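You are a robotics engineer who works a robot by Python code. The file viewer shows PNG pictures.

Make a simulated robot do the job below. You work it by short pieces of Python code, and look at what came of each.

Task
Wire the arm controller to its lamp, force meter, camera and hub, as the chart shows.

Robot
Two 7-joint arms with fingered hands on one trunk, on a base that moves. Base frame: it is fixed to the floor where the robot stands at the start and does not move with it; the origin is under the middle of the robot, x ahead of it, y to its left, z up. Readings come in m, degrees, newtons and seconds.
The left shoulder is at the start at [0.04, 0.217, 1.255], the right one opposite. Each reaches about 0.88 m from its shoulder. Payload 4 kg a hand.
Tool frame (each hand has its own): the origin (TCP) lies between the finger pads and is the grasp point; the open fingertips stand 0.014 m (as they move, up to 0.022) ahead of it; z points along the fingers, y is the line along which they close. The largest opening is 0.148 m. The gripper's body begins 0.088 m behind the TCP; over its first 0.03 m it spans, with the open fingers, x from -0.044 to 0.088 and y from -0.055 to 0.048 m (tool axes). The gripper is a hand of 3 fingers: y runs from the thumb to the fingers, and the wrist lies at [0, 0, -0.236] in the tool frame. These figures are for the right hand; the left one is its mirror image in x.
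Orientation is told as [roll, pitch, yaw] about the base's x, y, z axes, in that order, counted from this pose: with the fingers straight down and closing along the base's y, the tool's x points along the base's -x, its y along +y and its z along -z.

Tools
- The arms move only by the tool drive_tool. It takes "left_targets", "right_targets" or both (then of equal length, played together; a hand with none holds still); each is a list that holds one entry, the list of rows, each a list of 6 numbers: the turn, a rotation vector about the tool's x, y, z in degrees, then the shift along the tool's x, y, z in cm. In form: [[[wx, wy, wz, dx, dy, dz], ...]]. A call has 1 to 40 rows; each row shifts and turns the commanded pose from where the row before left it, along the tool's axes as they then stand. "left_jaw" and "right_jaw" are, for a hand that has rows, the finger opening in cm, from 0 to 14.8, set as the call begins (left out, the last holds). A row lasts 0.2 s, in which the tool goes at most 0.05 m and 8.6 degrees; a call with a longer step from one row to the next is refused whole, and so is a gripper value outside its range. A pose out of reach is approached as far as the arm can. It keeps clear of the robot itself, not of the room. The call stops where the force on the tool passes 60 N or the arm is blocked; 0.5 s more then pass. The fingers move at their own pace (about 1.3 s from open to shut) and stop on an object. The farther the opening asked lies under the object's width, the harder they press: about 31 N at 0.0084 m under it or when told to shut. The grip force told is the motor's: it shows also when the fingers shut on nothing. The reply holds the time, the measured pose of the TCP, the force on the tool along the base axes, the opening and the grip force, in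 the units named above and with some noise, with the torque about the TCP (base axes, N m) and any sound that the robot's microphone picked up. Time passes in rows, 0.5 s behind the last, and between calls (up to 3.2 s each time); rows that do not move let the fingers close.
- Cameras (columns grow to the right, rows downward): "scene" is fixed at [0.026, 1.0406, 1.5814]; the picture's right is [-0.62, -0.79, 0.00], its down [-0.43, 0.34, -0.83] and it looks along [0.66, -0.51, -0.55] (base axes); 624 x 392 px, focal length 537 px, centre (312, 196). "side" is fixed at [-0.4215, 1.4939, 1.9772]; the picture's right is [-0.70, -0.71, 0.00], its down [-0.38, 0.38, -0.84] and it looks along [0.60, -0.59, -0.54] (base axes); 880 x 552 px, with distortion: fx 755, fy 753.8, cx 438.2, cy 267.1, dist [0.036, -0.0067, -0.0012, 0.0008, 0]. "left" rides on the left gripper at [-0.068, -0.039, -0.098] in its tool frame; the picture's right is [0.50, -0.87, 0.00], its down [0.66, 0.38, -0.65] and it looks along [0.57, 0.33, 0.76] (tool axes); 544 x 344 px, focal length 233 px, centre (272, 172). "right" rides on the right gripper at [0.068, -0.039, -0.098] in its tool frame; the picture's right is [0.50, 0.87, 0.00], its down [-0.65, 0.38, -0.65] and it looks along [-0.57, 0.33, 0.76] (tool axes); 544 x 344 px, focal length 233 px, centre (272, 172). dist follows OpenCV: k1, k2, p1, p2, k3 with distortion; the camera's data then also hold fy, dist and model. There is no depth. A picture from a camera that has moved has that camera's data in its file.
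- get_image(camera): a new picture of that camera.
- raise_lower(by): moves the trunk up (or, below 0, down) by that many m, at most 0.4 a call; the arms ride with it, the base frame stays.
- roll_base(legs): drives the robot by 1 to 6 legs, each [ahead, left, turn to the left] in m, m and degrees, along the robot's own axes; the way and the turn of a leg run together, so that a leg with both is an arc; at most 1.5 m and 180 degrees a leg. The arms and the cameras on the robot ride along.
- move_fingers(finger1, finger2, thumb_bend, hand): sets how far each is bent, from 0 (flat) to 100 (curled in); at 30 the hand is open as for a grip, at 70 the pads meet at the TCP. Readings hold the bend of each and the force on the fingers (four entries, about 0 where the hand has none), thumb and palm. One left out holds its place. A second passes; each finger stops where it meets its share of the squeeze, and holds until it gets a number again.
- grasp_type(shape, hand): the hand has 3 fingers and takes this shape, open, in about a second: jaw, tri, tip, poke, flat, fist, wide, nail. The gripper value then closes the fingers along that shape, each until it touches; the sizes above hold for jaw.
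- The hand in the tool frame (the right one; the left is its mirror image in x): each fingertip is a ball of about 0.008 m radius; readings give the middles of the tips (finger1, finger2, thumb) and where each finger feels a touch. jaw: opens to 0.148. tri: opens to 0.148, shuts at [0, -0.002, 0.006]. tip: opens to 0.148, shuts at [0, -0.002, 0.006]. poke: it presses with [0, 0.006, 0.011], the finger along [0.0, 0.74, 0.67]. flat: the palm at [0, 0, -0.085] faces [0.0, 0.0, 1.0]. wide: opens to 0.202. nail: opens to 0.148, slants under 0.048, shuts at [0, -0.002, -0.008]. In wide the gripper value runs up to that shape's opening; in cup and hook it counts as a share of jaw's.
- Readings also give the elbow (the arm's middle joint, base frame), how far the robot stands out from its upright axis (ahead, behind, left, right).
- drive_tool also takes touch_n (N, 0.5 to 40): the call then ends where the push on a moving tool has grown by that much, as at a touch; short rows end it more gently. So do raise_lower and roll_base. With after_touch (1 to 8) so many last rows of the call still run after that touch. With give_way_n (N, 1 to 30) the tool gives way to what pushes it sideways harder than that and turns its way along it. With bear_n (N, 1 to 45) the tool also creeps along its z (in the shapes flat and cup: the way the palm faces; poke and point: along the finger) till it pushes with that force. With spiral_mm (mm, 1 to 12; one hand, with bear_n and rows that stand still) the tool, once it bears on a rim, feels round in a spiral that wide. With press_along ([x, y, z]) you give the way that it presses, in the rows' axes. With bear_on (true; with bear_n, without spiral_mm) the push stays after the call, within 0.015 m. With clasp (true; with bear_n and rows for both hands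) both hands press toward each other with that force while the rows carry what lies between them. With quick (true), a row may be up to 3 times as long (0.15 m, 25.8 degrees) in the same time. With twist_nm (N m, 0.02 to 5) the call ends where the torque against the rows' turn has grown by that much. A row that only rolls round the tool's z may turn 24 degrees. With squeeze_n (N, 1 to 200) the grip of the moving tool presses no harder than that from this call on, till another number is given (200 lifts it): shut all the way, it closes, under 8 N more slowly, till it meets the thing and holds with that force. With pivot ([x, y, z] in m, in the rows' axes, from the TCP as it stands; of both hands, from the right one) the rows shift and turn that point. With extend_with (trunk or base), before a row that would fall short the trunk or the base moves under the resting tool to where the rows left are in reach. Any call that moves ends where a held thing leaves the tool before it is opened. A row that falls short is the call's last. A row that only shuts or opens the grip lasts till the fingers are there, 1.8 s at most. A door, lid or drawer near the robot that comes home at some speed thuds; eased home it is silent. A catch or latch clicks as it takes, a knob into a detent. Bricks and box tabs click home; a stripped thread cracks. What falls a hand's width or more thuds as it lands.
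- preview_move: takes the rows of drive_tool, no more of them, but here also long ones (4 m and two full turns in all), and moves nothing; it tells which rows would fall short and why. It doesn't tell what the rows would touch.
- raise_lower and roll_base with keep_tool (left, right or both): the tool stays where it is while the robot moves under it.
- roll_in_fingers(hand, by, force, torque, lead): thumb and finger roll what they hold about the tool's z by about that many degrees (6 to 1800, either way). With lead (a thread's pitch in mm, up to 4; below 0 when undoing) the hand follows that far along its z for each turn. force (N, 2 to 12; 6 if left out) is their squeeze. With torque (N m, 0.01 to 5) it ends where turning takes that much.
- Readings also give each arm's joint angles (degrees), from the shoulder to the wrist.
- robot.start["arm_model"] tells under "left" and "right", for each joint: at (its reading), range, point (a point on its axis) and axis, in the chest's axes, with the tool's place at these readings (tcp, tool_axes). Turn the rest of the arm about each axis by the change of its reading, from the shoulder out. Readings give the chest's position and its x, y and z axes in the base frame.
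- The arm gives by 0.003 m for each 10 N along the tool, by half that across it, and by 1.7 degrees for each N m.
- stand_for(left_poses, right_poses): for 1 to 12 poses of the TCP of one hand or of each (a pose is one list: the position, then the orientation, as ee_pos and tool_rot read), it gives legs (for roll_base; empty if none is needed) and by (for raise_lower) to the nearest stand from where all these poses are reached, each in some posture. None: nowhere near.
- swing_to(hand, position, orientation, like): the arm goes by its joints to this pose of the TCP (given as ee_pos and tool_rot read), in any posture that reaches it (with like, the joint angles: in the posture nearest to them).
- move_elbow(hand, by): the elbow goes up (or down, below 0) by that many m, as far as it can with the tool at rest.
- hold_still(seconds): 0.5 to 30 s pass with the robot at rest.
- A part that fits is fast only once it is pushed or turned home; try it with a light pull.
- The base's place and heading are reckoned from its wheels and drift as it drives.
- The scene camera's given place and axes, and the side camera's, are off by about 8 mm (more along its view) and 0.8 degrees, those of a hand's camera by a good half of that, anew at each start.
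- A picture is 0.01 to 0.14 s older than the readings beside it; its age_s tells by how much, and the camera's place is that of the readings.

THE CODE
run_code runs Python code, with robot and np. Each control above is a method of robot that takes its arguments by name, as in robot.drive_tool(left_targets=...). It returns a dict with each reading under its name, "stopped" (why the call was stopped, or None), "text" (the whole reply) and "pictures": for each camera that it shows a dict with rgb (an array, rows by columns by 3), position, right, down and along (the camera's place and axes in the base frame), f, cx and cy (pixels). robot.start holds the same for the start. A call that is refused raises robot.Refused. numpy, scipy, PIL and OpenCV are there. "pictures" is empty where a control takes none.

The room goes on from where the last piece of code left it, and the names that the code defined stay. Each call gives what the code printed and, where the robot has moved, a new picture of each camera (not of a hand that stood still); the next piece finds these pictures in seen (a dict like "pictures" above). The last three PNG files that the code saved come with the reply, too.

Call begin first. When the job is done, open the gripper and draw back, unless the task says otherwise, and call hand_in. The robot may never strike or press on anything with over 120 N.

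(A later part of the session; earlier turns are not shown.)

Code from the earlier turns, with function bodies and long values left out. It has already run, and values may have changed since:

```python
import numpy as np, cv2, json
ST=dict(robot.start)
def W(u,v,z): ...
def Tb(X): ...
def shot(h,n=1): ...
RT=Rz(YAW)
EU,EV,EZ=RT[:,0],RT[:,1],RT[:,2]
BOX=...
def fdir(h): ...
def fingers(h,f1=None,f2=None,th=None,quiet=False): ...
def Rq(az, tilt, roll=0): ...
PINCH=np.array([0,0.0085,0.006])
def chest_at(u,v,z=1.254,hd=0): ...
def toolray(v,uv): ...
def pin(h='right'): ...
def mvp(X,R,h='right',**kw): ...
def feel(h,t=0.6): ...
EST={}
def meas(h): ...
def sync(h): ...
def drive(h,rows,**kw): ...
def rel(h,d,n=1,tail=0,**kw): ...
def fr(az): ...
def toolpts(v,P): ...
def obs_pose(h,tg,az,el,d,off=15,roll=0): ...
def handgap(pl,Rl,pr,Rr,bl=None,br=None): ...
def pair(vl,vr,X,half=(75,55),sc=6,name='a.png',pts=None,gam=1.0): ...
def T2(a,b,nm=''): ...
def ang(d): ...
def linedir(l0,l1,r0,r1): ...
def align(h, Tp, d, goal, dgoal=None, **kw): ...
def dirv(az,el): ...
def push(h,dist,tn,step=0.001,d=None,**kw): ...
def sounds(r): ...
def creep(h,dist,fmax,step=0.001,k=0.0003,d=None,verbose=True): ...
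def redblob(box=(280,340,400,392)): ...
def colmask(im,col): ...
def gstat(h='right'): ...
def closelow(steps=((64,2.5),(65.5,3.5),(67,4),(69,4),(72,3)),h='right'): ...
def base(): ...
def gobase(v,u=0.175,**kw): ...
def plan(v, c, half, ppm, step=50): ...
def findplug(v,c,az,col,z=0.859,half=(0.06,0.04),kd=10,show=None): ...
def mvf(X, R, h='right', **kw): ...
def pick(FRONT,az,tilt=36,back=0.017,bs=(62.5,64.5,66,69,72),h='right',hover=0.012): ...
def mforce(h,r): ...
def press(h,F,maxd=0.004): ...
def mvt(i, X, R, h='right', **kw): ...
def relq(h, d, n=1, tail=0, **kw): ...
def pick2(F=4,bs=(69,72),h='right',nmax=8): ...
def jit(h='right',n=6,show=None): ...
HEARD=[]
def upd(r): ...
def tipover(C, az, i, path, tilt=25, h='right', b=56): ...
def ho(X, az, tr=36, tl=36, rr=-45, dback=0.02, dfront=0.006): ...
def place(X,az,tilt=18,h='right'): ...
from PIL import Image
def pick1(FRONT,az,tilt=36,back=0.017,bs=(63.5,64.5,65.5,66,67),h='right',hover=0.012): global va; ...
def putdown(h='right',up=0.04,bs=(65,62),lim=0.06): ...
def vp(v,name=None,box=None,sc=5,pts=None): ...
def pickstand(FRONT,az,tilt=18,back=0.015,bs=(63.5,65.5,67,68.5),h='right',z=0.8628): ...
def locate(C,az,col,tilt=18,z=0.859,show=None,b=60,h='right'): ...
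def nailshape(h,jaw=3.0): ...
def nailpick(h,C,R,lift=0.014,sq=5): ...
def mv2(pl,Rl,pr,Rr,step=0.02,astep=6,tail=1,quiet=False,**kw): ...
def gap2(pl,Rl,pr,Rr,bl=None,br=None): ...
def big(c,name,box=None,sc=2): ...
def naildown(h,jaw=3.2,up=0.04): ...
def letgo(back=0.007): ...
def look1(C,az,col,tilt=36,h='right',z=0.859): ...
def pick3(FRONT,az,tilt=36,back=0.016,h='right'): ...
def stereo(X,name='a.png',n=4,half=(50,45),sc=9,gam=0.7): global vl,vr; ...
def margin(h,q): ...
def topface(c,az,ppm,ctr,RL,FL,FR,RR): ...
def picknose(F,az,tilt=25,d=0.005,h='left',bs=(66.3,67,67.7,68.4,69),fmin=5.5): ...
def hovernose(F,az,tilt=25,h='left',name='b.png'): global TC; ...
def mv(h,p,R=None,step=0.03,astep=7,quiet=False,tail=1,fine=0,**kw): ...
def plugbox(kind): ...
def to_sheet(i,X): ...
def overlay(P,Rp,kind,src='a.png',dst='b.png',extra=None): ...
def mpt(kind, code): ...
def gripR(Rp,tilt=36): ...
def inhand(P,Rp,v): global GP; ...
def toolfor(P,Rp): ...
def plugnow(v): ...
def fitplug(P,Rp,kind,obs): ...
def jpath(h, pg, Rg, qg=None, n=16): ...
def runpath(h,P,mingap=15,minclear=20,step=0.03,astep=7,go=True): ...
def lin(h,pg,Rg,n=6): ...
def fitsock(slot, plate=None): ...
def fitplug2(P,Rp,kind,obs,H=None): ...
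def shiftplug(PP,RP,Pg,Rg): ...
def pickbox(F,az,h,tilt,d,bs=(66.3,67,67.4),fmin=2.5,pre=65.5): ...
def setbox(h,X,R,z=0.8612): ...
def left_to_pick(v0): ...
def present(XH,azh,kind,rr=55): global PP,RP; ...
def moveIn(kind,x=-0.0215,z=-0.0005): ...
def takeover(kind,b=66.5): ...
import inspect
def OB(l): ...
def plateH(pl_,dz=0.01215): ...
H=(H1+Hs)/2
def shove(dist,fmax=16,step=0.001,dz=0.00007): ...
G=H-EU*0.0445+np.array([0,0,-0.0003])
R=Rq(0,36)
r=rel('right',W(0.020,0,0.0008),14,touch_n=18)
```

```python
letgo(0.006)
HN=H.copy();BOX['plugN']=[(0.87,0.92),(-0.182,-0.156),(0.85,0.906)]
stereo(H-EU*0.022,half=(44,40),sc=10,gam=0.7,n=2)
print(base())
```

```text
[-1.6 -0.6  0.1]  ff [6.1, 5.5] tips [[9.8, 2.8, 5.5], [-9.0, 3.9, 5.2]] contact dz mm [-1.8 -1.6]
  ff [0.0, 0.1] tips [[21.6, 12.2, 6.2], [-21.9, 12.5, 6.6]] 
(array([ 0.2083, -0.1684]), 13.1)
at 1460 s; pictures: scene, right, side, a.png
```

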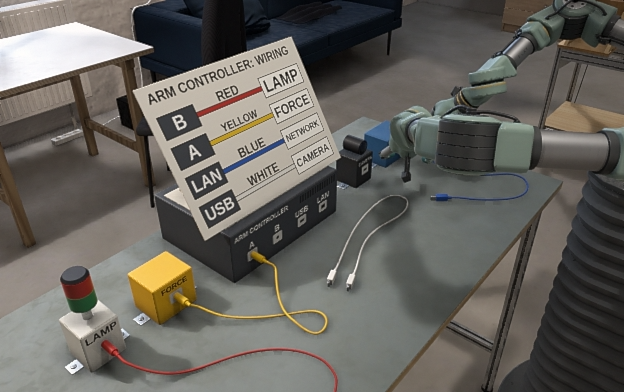

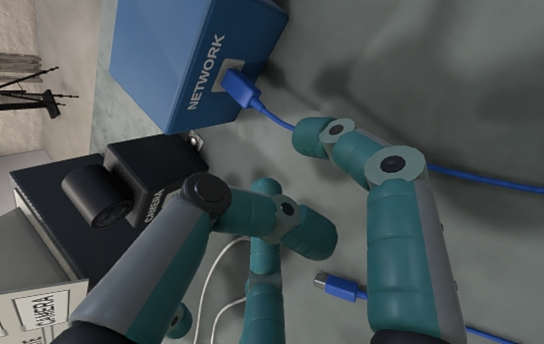

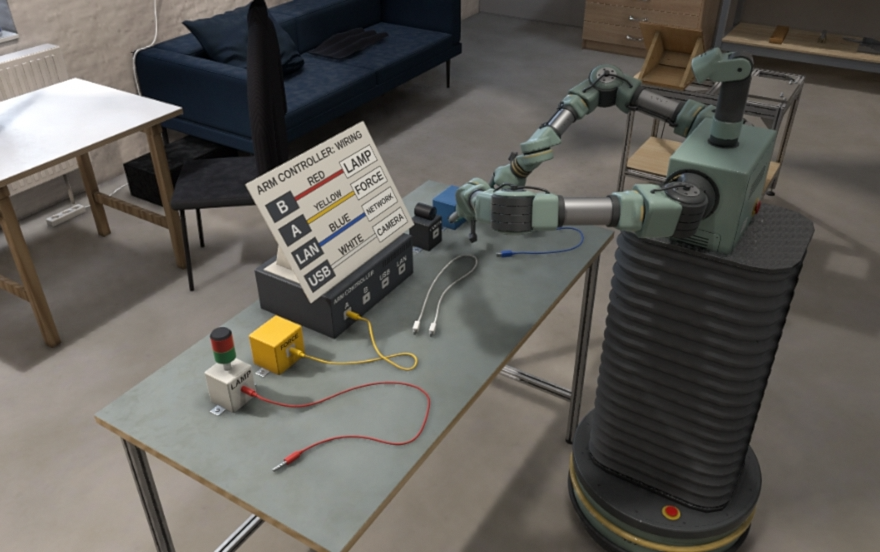

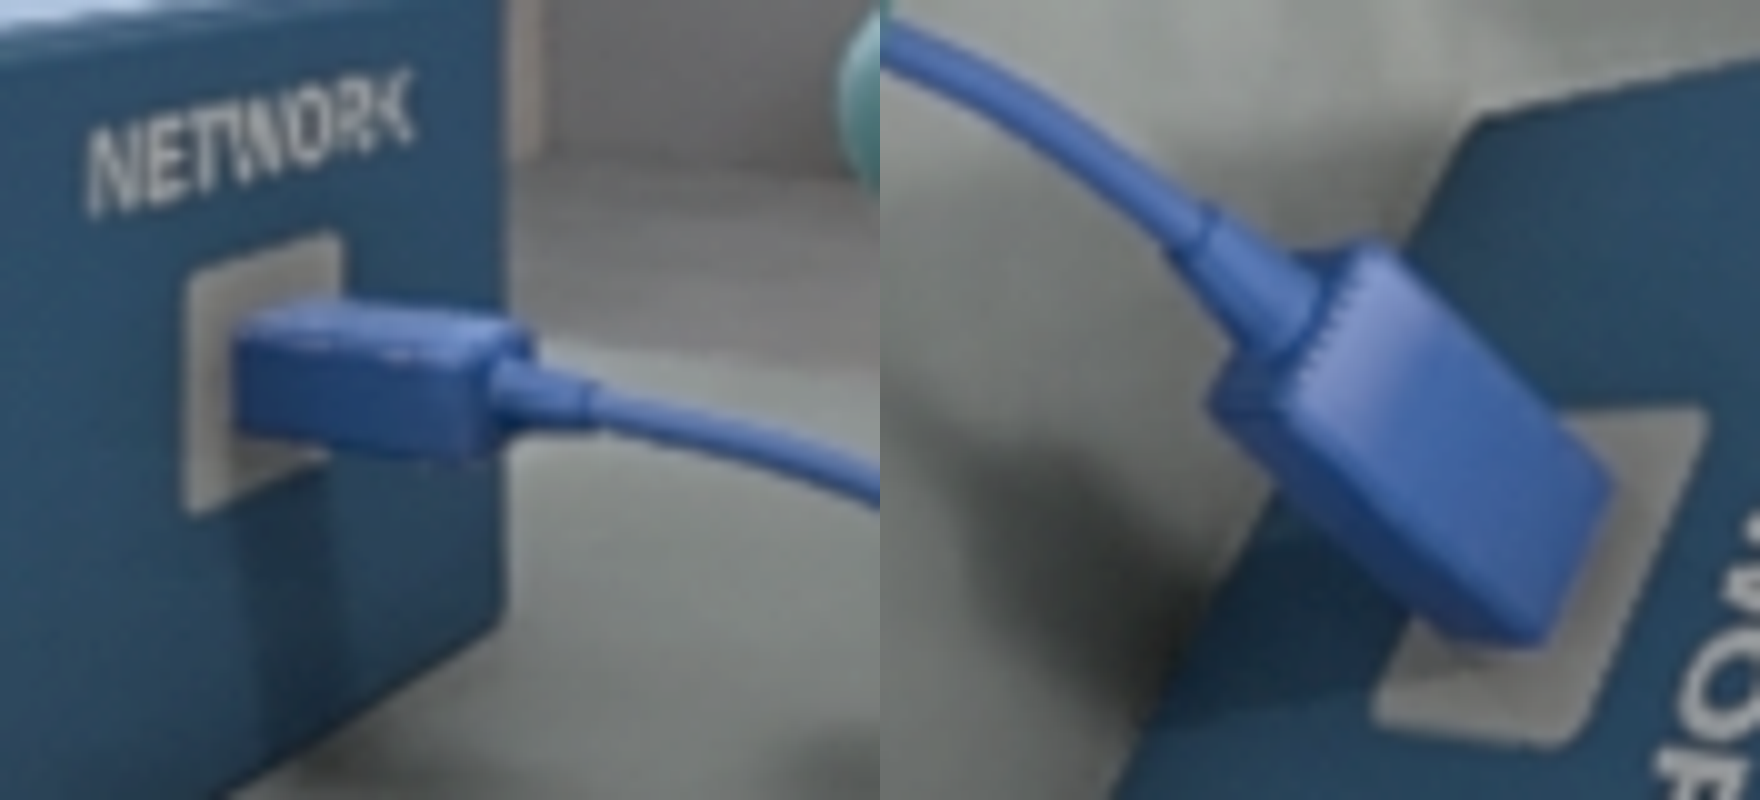

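```python
ok=runpath('left',lin('left',W(0.73,0.05,1.03),EST['left'][1]))
ok=runpath('right',lin('right',W(0.70,-0.168-0.19,1.0),Rq(45,30,20)))
ok=left_to_pick(-0.03)
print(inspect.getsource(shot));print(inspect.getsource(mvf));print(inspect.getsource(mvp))
c=W(0.73,0.12,0.852)
Image.fromarray(np.vstack([plan(shot('scene',3),c,(0.45,0.22),1.8),plan(shot('left',3),c,(0.45,0.22),1.8)])).save('a.png')
```

```text
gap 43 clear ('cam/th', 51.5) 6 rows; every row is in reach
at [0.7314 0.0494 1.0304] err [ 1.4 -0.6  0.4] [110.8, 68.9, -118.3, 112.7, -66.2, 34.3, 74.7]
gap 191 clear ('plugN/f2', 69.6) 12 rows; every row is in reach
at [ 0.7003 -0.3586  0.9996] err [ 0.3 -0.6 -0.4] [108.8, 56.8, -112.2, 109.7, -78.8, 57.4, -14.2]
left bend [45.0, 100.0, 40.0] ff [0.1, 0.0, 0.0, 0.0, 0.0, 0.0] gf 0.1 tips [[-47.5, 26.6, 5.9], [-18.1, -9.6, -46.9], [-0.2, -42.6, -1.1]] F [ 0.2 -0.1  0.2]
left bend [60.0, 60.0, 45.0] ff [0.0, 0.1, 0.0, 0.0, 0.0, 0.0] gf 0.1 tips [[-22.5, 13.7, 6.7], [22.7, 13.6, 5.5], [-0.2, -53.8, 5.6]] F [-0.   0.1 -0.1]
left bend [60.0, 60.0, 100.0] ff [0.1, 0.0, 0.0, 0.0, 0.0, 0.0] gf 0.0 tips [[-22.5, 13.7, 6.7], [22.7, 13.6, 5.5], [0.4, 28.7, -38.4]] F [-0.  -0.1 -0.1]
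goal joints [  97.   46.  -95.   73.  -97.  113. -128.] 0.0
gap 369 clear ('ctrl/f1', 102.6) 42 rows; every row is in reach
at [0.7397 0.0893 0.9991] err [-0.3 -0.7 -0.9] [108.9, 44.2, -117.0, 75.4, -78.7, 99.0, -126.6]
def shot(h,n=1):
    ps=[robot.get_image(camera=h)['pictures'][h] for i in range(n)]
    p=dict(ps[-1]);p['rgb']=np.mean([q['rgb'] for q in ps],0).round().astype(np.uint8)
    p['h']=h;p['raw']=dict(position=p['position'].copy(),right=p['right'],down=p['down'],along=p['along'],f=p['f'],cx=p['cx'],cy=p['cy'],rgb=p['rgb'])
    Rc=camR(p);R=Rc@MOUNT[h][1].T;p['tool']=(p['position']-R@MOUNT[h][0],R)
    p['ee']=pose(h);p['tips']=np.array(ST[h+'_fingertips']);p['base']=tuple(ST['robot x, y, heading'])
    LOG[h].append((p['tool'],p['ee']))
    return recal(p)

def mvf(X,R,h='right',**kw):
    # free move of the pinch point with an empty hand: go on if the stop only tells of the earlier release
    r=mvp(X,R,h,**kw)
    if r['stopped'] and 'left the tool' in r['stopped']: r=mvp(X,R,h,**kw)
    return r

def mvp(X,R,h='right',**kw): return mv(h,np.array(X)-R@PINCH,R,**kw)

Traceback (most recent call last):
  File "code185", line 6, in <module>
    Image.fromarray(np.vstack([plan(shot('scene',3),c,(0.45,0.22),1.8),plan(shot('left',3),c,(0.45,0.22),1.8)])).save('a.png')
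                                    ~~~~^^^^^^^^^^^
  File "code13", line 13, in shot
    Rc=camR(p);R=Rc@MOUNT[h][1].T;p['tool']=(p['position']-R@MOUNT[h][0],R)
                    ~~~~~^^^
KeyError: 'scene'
at 1485 s; pictures: scene, right, left, side
```

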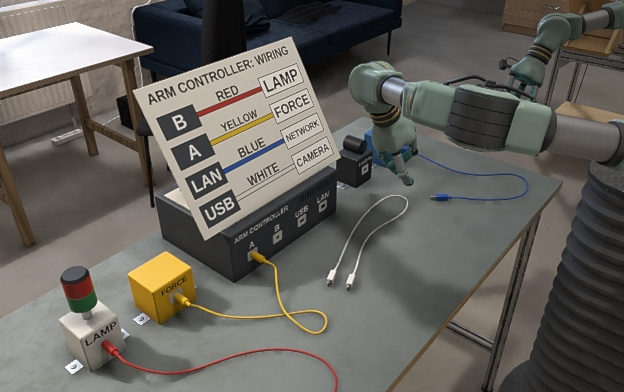

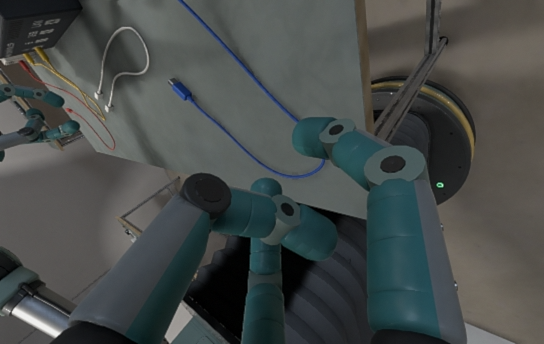

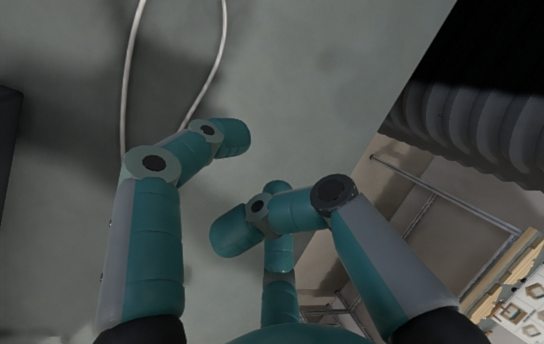

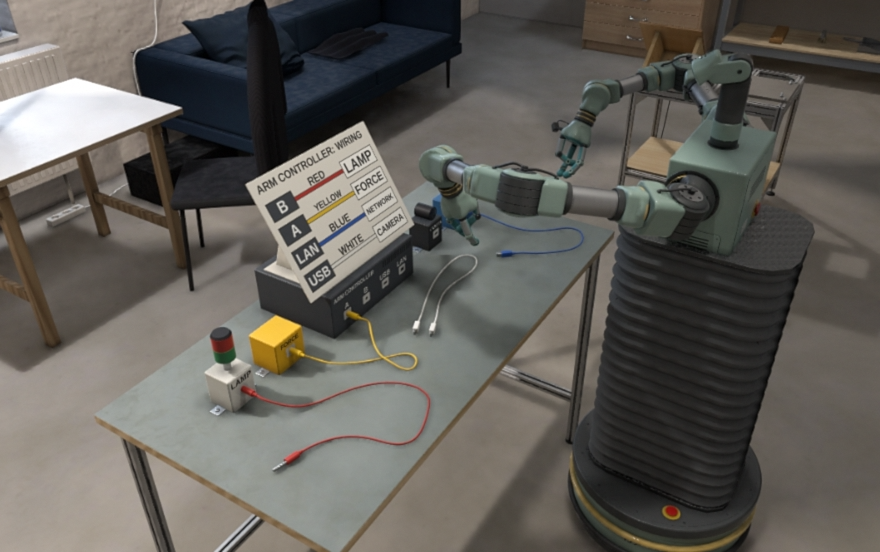

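```python
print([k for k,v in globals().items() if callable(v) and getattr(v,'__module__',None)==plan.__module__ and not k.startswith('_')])
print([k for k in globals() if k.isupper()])
c=W(0.73,0.12,0.852)
Image.fromarray(np.vstack([plan(seen['scene'],c,(0.45,0.22),1.8),plan(shot('right',3),c,(0.45,0.22),1.8)])).save('a.png')
```

```text
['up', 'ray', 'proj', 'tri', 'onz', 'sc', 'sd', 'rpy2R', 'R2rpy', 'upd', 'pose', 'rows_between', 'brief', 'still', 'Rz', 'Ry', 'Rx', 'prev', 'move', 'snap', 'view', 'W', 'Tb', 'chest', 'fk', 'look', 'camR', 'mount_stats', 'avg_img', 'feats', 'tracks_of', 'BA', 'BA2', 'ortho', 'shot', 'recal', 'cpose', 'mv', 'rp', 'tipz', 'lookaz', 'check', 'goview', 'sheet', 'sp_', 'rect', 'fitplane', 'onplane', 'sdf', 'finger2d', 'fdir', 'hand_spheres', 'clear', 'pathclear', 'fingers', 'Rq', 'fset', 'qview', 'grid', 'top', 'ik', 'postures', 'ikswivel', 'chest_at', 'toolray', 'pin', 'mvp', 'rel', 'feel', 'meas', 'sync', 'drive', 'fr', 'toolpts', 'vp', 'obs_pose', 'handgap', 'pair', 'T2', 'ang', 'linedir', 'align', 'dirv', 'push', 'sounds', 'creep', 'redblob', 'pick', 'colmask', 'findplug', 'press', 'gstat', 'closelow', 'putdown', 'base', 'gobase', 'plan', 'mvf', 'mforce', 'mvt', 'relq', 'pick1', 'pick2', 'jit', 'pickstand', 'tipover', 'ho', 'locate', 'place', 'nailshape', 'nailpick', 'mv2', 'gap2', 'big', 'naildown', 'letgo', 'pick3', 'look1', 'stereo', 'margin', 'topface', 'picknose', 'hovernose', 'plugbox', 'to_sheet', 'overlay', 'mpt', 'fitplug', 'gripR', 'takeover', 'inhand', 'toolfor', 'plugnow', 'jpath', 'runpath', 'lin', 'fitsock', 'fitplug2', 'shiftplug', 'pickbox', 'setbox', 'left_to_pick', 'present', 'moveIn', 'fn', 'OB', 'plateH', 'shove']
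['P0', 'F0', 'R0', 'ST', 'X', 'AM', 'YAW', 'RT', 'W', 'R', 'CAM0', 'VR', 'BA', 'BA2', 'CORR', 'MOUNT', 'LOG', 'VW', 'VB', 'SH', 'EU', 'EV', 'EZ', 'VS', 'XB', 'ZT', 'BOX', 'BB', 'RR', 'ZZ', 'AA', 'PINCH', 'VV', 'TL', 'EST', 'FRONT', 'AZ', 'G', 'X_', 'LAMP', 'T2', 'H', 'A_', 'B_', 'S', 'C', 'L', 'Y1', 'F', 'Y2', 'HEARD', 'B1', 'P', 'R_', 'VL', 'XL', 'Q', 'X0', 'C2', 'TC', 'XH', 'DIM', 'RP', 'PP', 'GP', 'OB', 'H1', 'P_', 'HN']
at 1485 s; pictures: a.png
```

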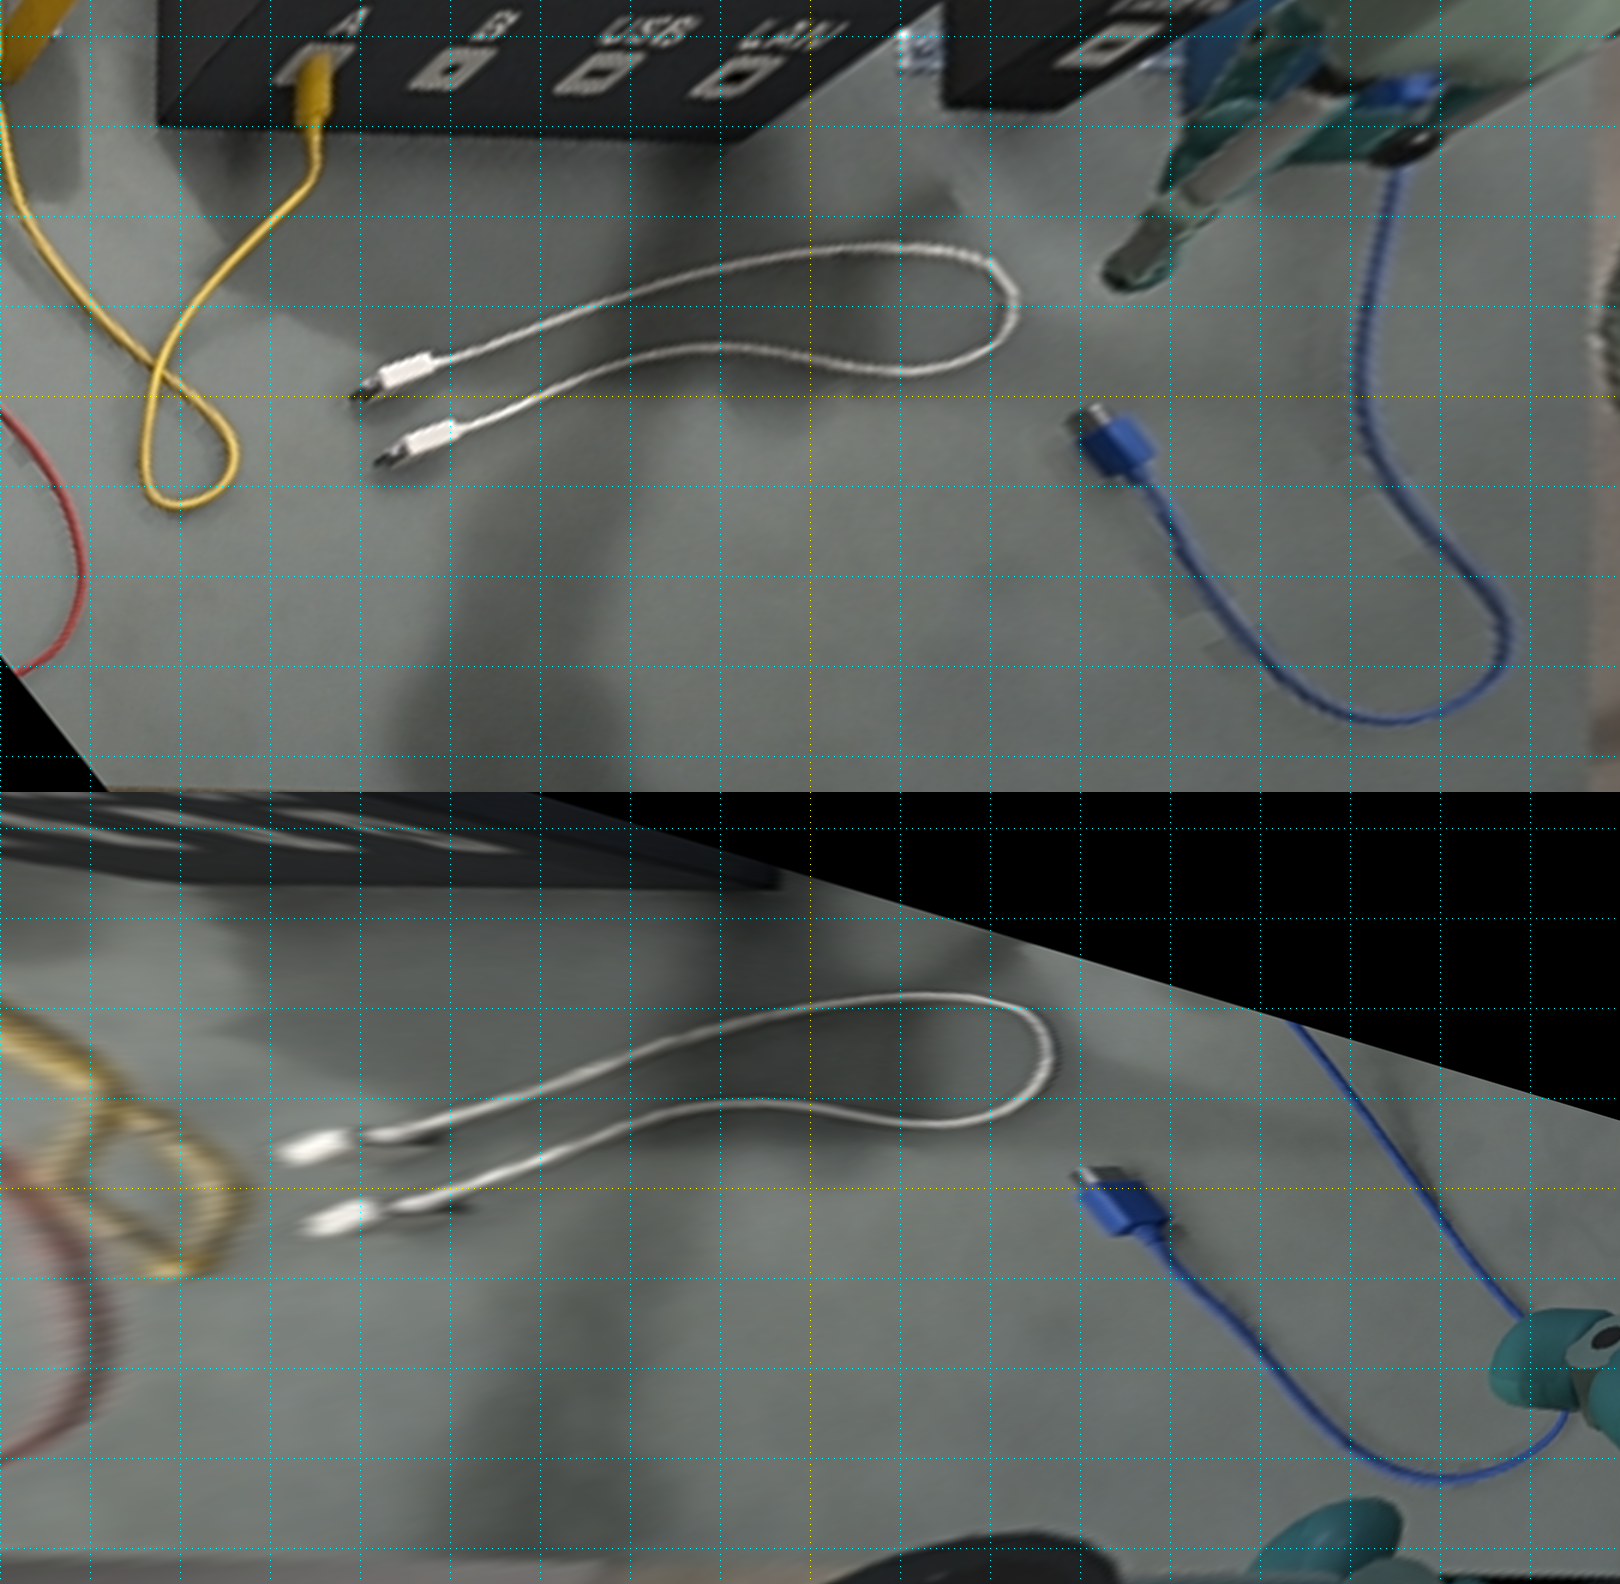

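```python
fingers('left',68.5,68.5,quiet=True)
R=Rq(-110,15);X=W(0.80,0.04,0.89)
ok=runpath('left',lin('left',X-R@PINCH,R))
v=shot('left',3);w=shot('right',3)
c=W(0.78,0.04,0.852)
Image.fromarray(np.hstack([plan(v,c,(0.12,0.12),3.5),plan(w,c,(0.12,0.12),3.5)])).save('a.png')
print(Tb(pin('left')[0]))
```

```text
gap 353 clear ('cam/cam', 29.8) 6 rows; every row is in reach
at [0.796  0.0329 0.8997] err [-1.8 -0.8  1.7] [97.6, 32.5, -116.4, 69.3, -83.0, 81.5, -105.3]
[0.7976 0.0392 0.8914]
at 1488 s; pictures: scene, left, side, a.png
```

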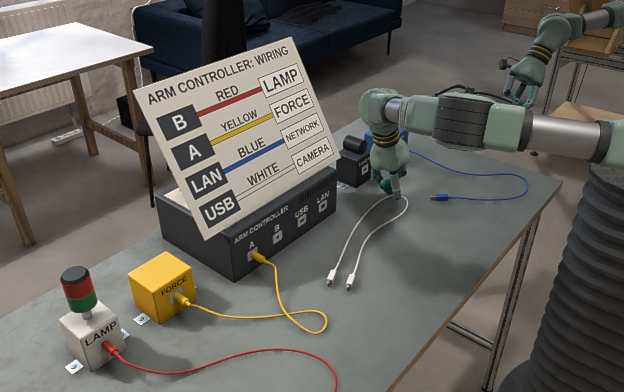

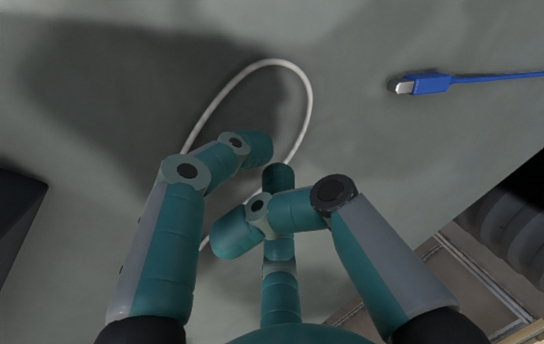

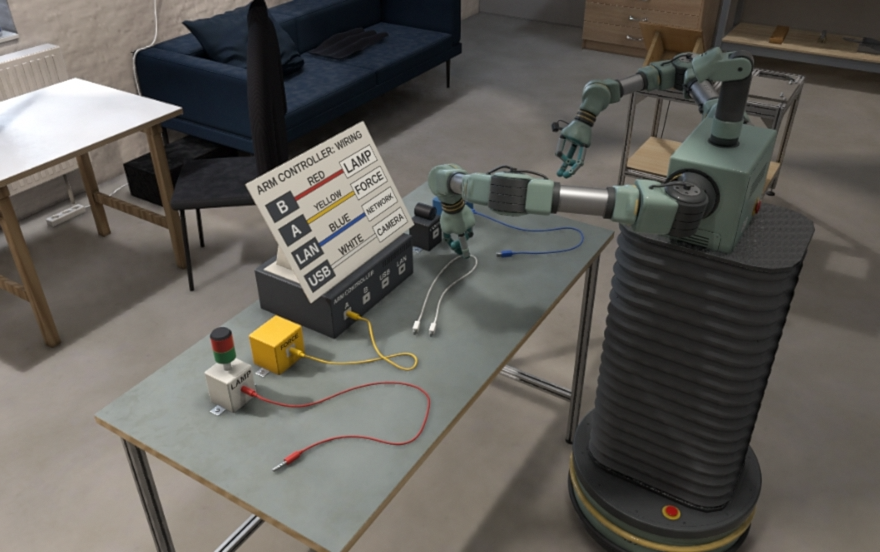

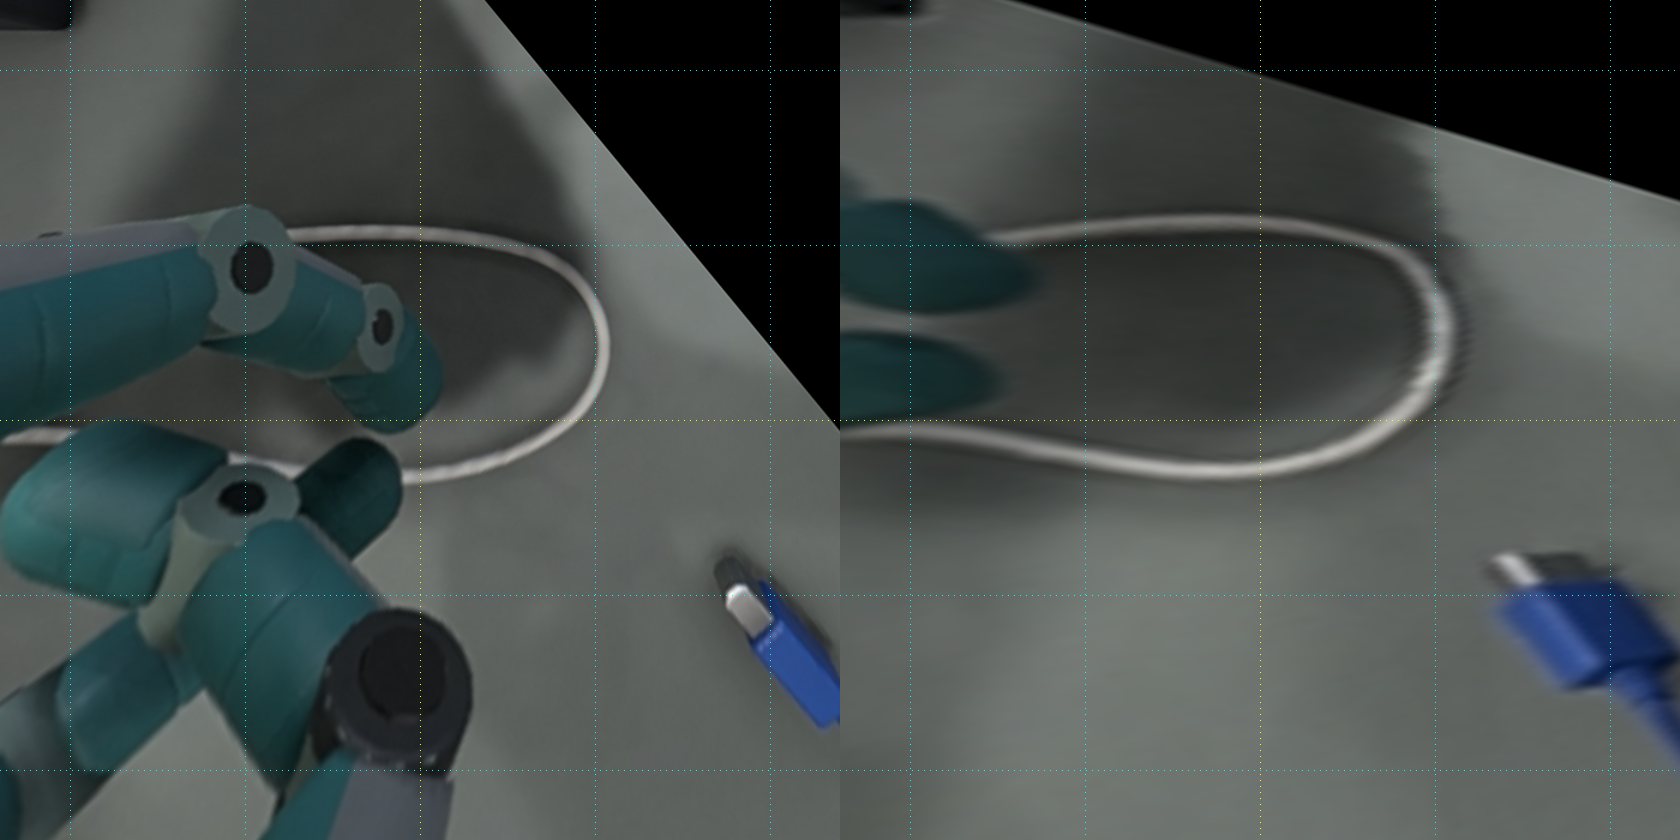

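```python
R=Rq(-110,15)
mvp(W(0.80,0.028,0.866),R,'left',step=0.004,tail=2,touch_n=2)
for i in range(12):
    r=rel('left',[0,0,-0.0008],1,tail=3);f=mforce('left',r)
    if f[2]>0.5 or max(ST['left_finger forces'][:2])>0.6: break
print('touch',i,f.round(1),Tb(pin('left')[0]))
rel('left',[0,0,0.0006],1,tail=1);z0=pin('left')[0][2]
def plough(h,pts,z0,seg=0.015):
    for P_ in pts:
        a=(EST[h][0]+EST[h][1]@PINCH).copy();b=W(P_[0],P_[1],0);d=b-a;d[2]=0;n=int(np.ceil(np.linalg.norm(d)/seg));dz=0
        for i in range(n):
            r=rel(h,d/n+[0,0,dz],3,tail=2);f=mforce(h,r);ff=max(ST[h+'_finger forces'][:2]);z=pin(h)[0][2]
            dz=0.0007 if (f[2]>0.8 or ff>0.9) else (-0.0004 if (ff<0.25 and z>z0-0.0005) else 0)
            print(Tb(pin(h)[0]),f.round(1),ff,r['stopped'] or '')
            if f[2]>4 or r['stopped']: return
plough('left',[(0.735,0.02)],z0)
c=W(0.73,0.12,0.852)
Image.fromarray(np.vstack([plan(robot.get_image(camera='scene')['pictures']['scene'],c,(0.45,0.22),1.8),plan(shot('right',3),c,(0.45,0.22),1.8)])).save('a.png')
```

```text
left t 1490.2 uvz [0.8    0.0221 0.8739] F [ 0.7 -0.6  0.1] err mm [ 2.3  0.4 -0.1] deg [ 0.2 -0.   0.1] stop None
touch 9 [0.1 0.8 3.1] [0.8008 0.0275 0.859 ]
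[0.7915 0.0249 0.8582] [-0.4 -0.1  2. ] 0.7 stopped in row 4 (left hand): the held thing left the tool; the commanded pose is now the measured one
at 1503 s; pictures: scene, left, side, a.png
```

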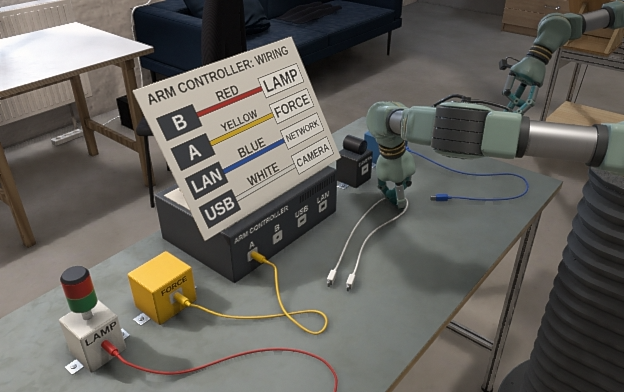

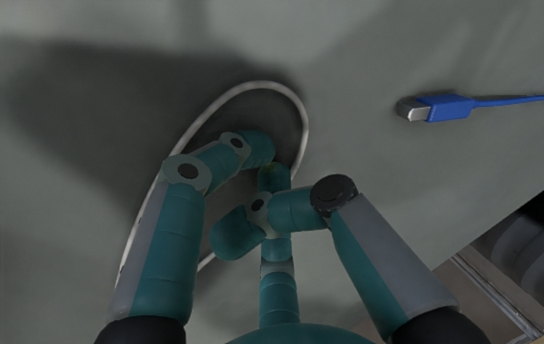

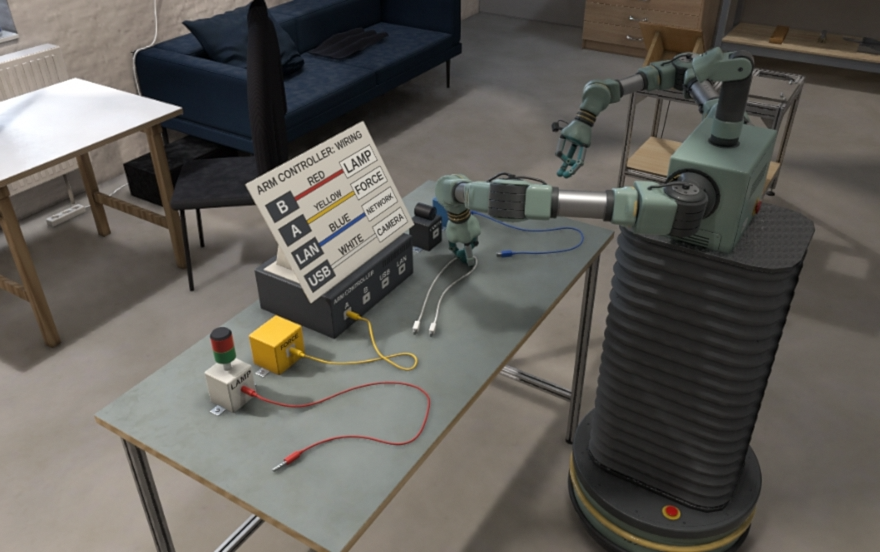

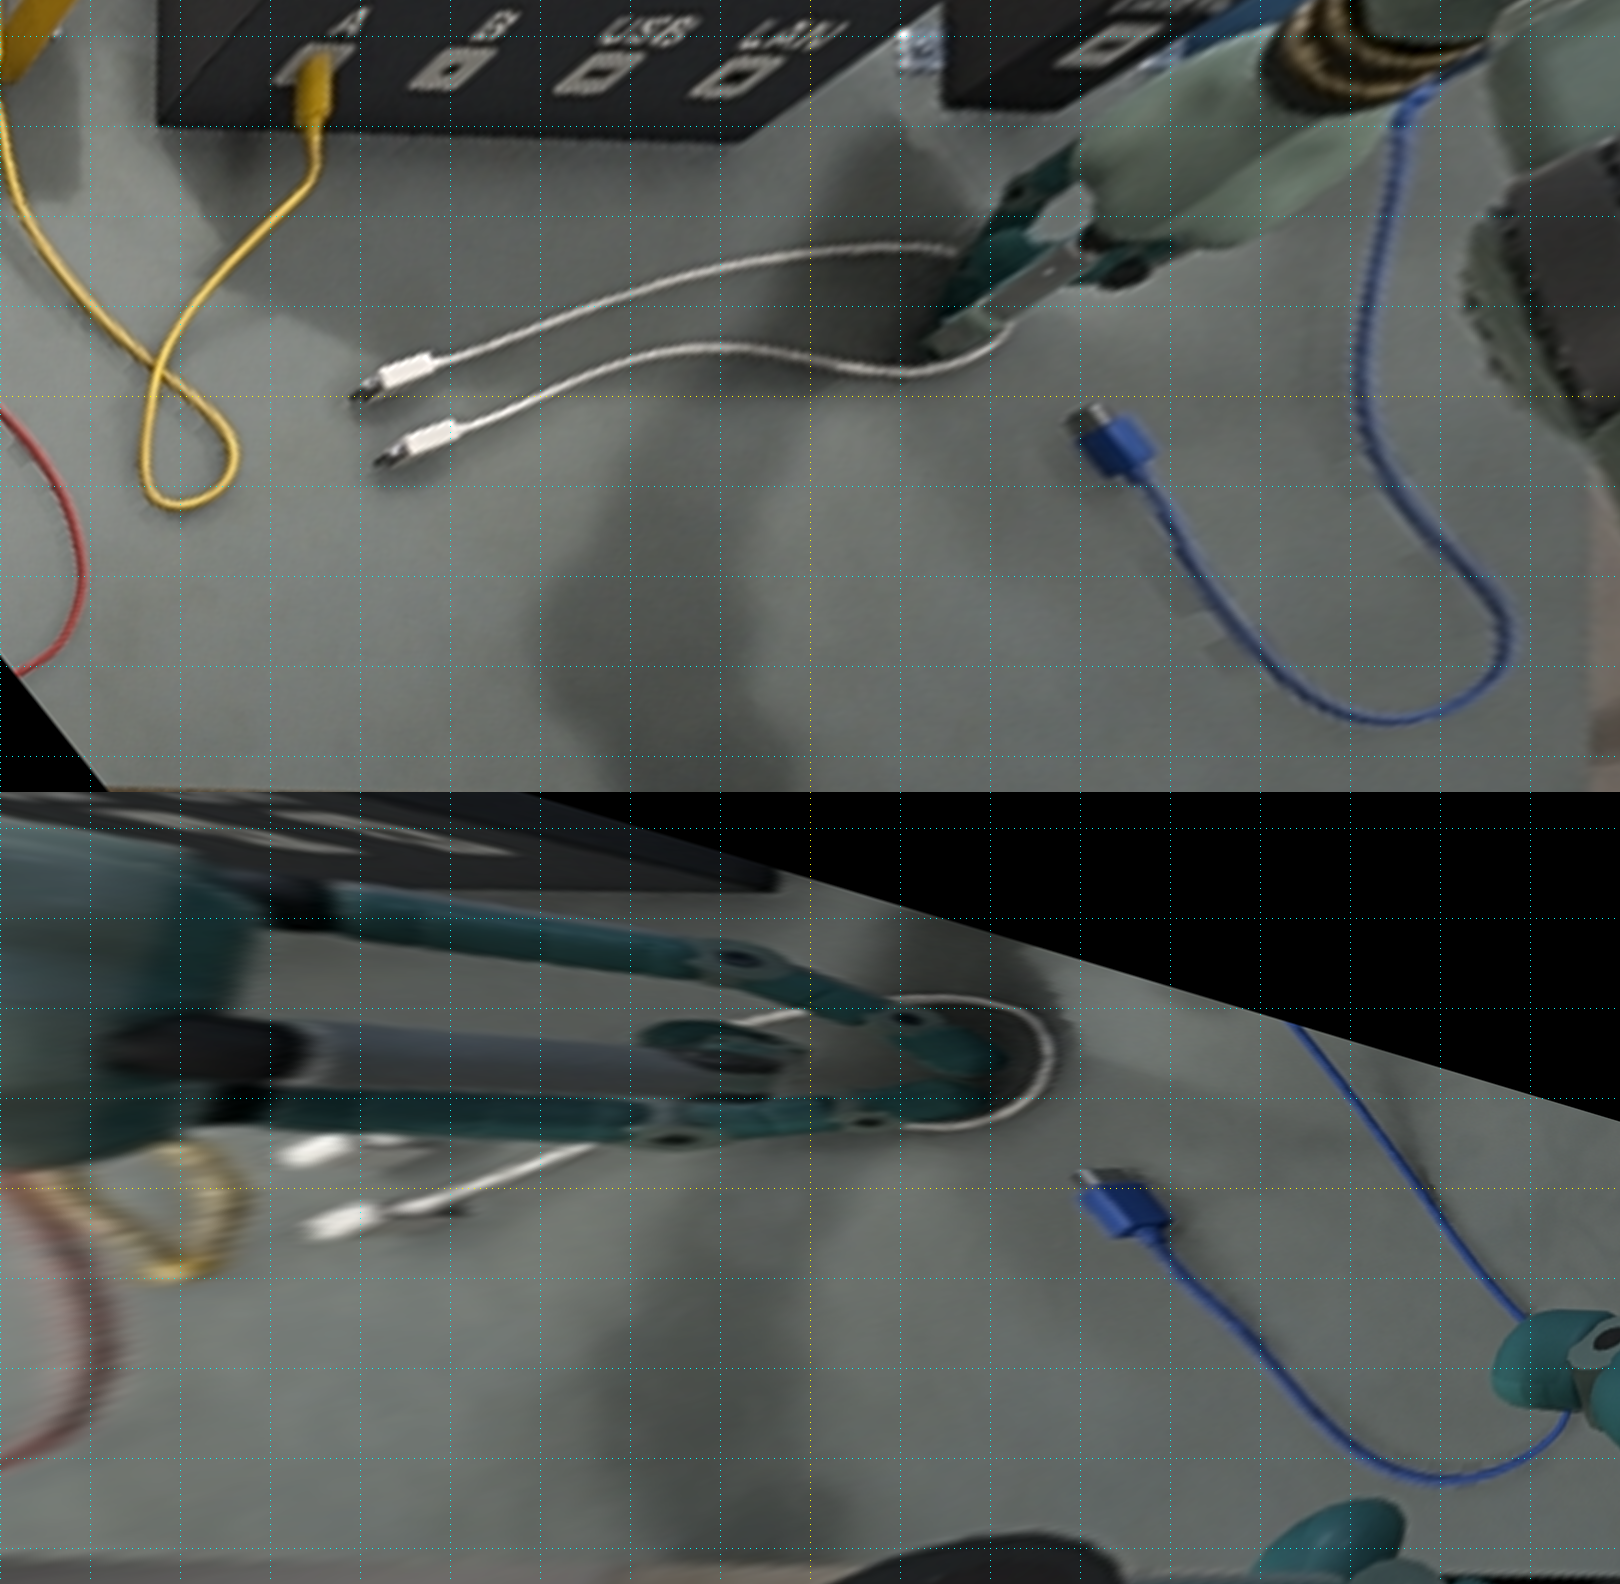

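```python
rel('left',[0,0,0.0016],2,tail=2);print(feel('left').round(1),end='');gstat('left')
z0=0.8600
def plough(h,pts,z0,seg=0.015):
    dz=0
    for P_ in pts:
        a=(EST[h][0]+EST[h][1]@PINCH).copy();b=W(P_[0],P_[1],0);d=b-a;d[2]=0;n=int(np.ceil(np.linalg.norm(d)/seg))
        for i in range(n):
            r=rel(h,d/n+[0,0,dz],3,tail=2);f=Tb(r.get(h+'_mean force',r[h+'_ft_force']));ff=max(ST[h+'_finger forces'][:2]);z=pin(h)[0][2]
            dz=0.0008 if (f[2]>0.8 or ff>0.9) else (-0.0005 if (ff<0.25 and z>z0+0.0003) else 0)
            print(Tb(pin(h)[0]),f.round(1),ff,(r['stopped'] or '')[:60])
            if f[2]>5 or (r['stopped'] and 'left the tool' not in r['stopped']): return
plough('left',[(0.70,0.02)],z0)
def overview(c=None,half=(0.45,0.22),ppm=1.8,cams=('scene','right')):
    c=W(0.73,0.12,0.852) if c is None else c
    Image.fromarray(np.vstack([plan(shot(k,3) if k in('left','right') else robot.get_image(camera=k)['pictures'][k],c,half,ppm) for k in cams])).save('a.png')
overview()
```

```text
[-0.1  0.1  0.1]  ff [0.0, 0.1] tips [[-11.0, 6.3, 6.1], [9.8, 5.9, 5.7]] 
[0.7783 0.0245 0.8599] [0.2 0.3 0.2] 0.0 
[0.7638 0.0238 0.8599] [ 0.4 -0.1  0.7] 0.1 
[0.7508 0.0249 0.8593] [ 0.1 -0.1  0.6] 0.1 
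[0.7388 0.024  0.8589] [-0.  -0.2 -0.1] 0.1 
[0.7253 0.0229 0.8589] [ 0.5 -0.1  0.5] 0.1 
[0.7104 0.0221 0.8596] [0.  0.  0.3] 0.0 
[0.6994 0.0214 0.8595] [ 0.2 -0.1  0.3] 0.0
at 1514 s; pictures: scene, left, side, a.png
```

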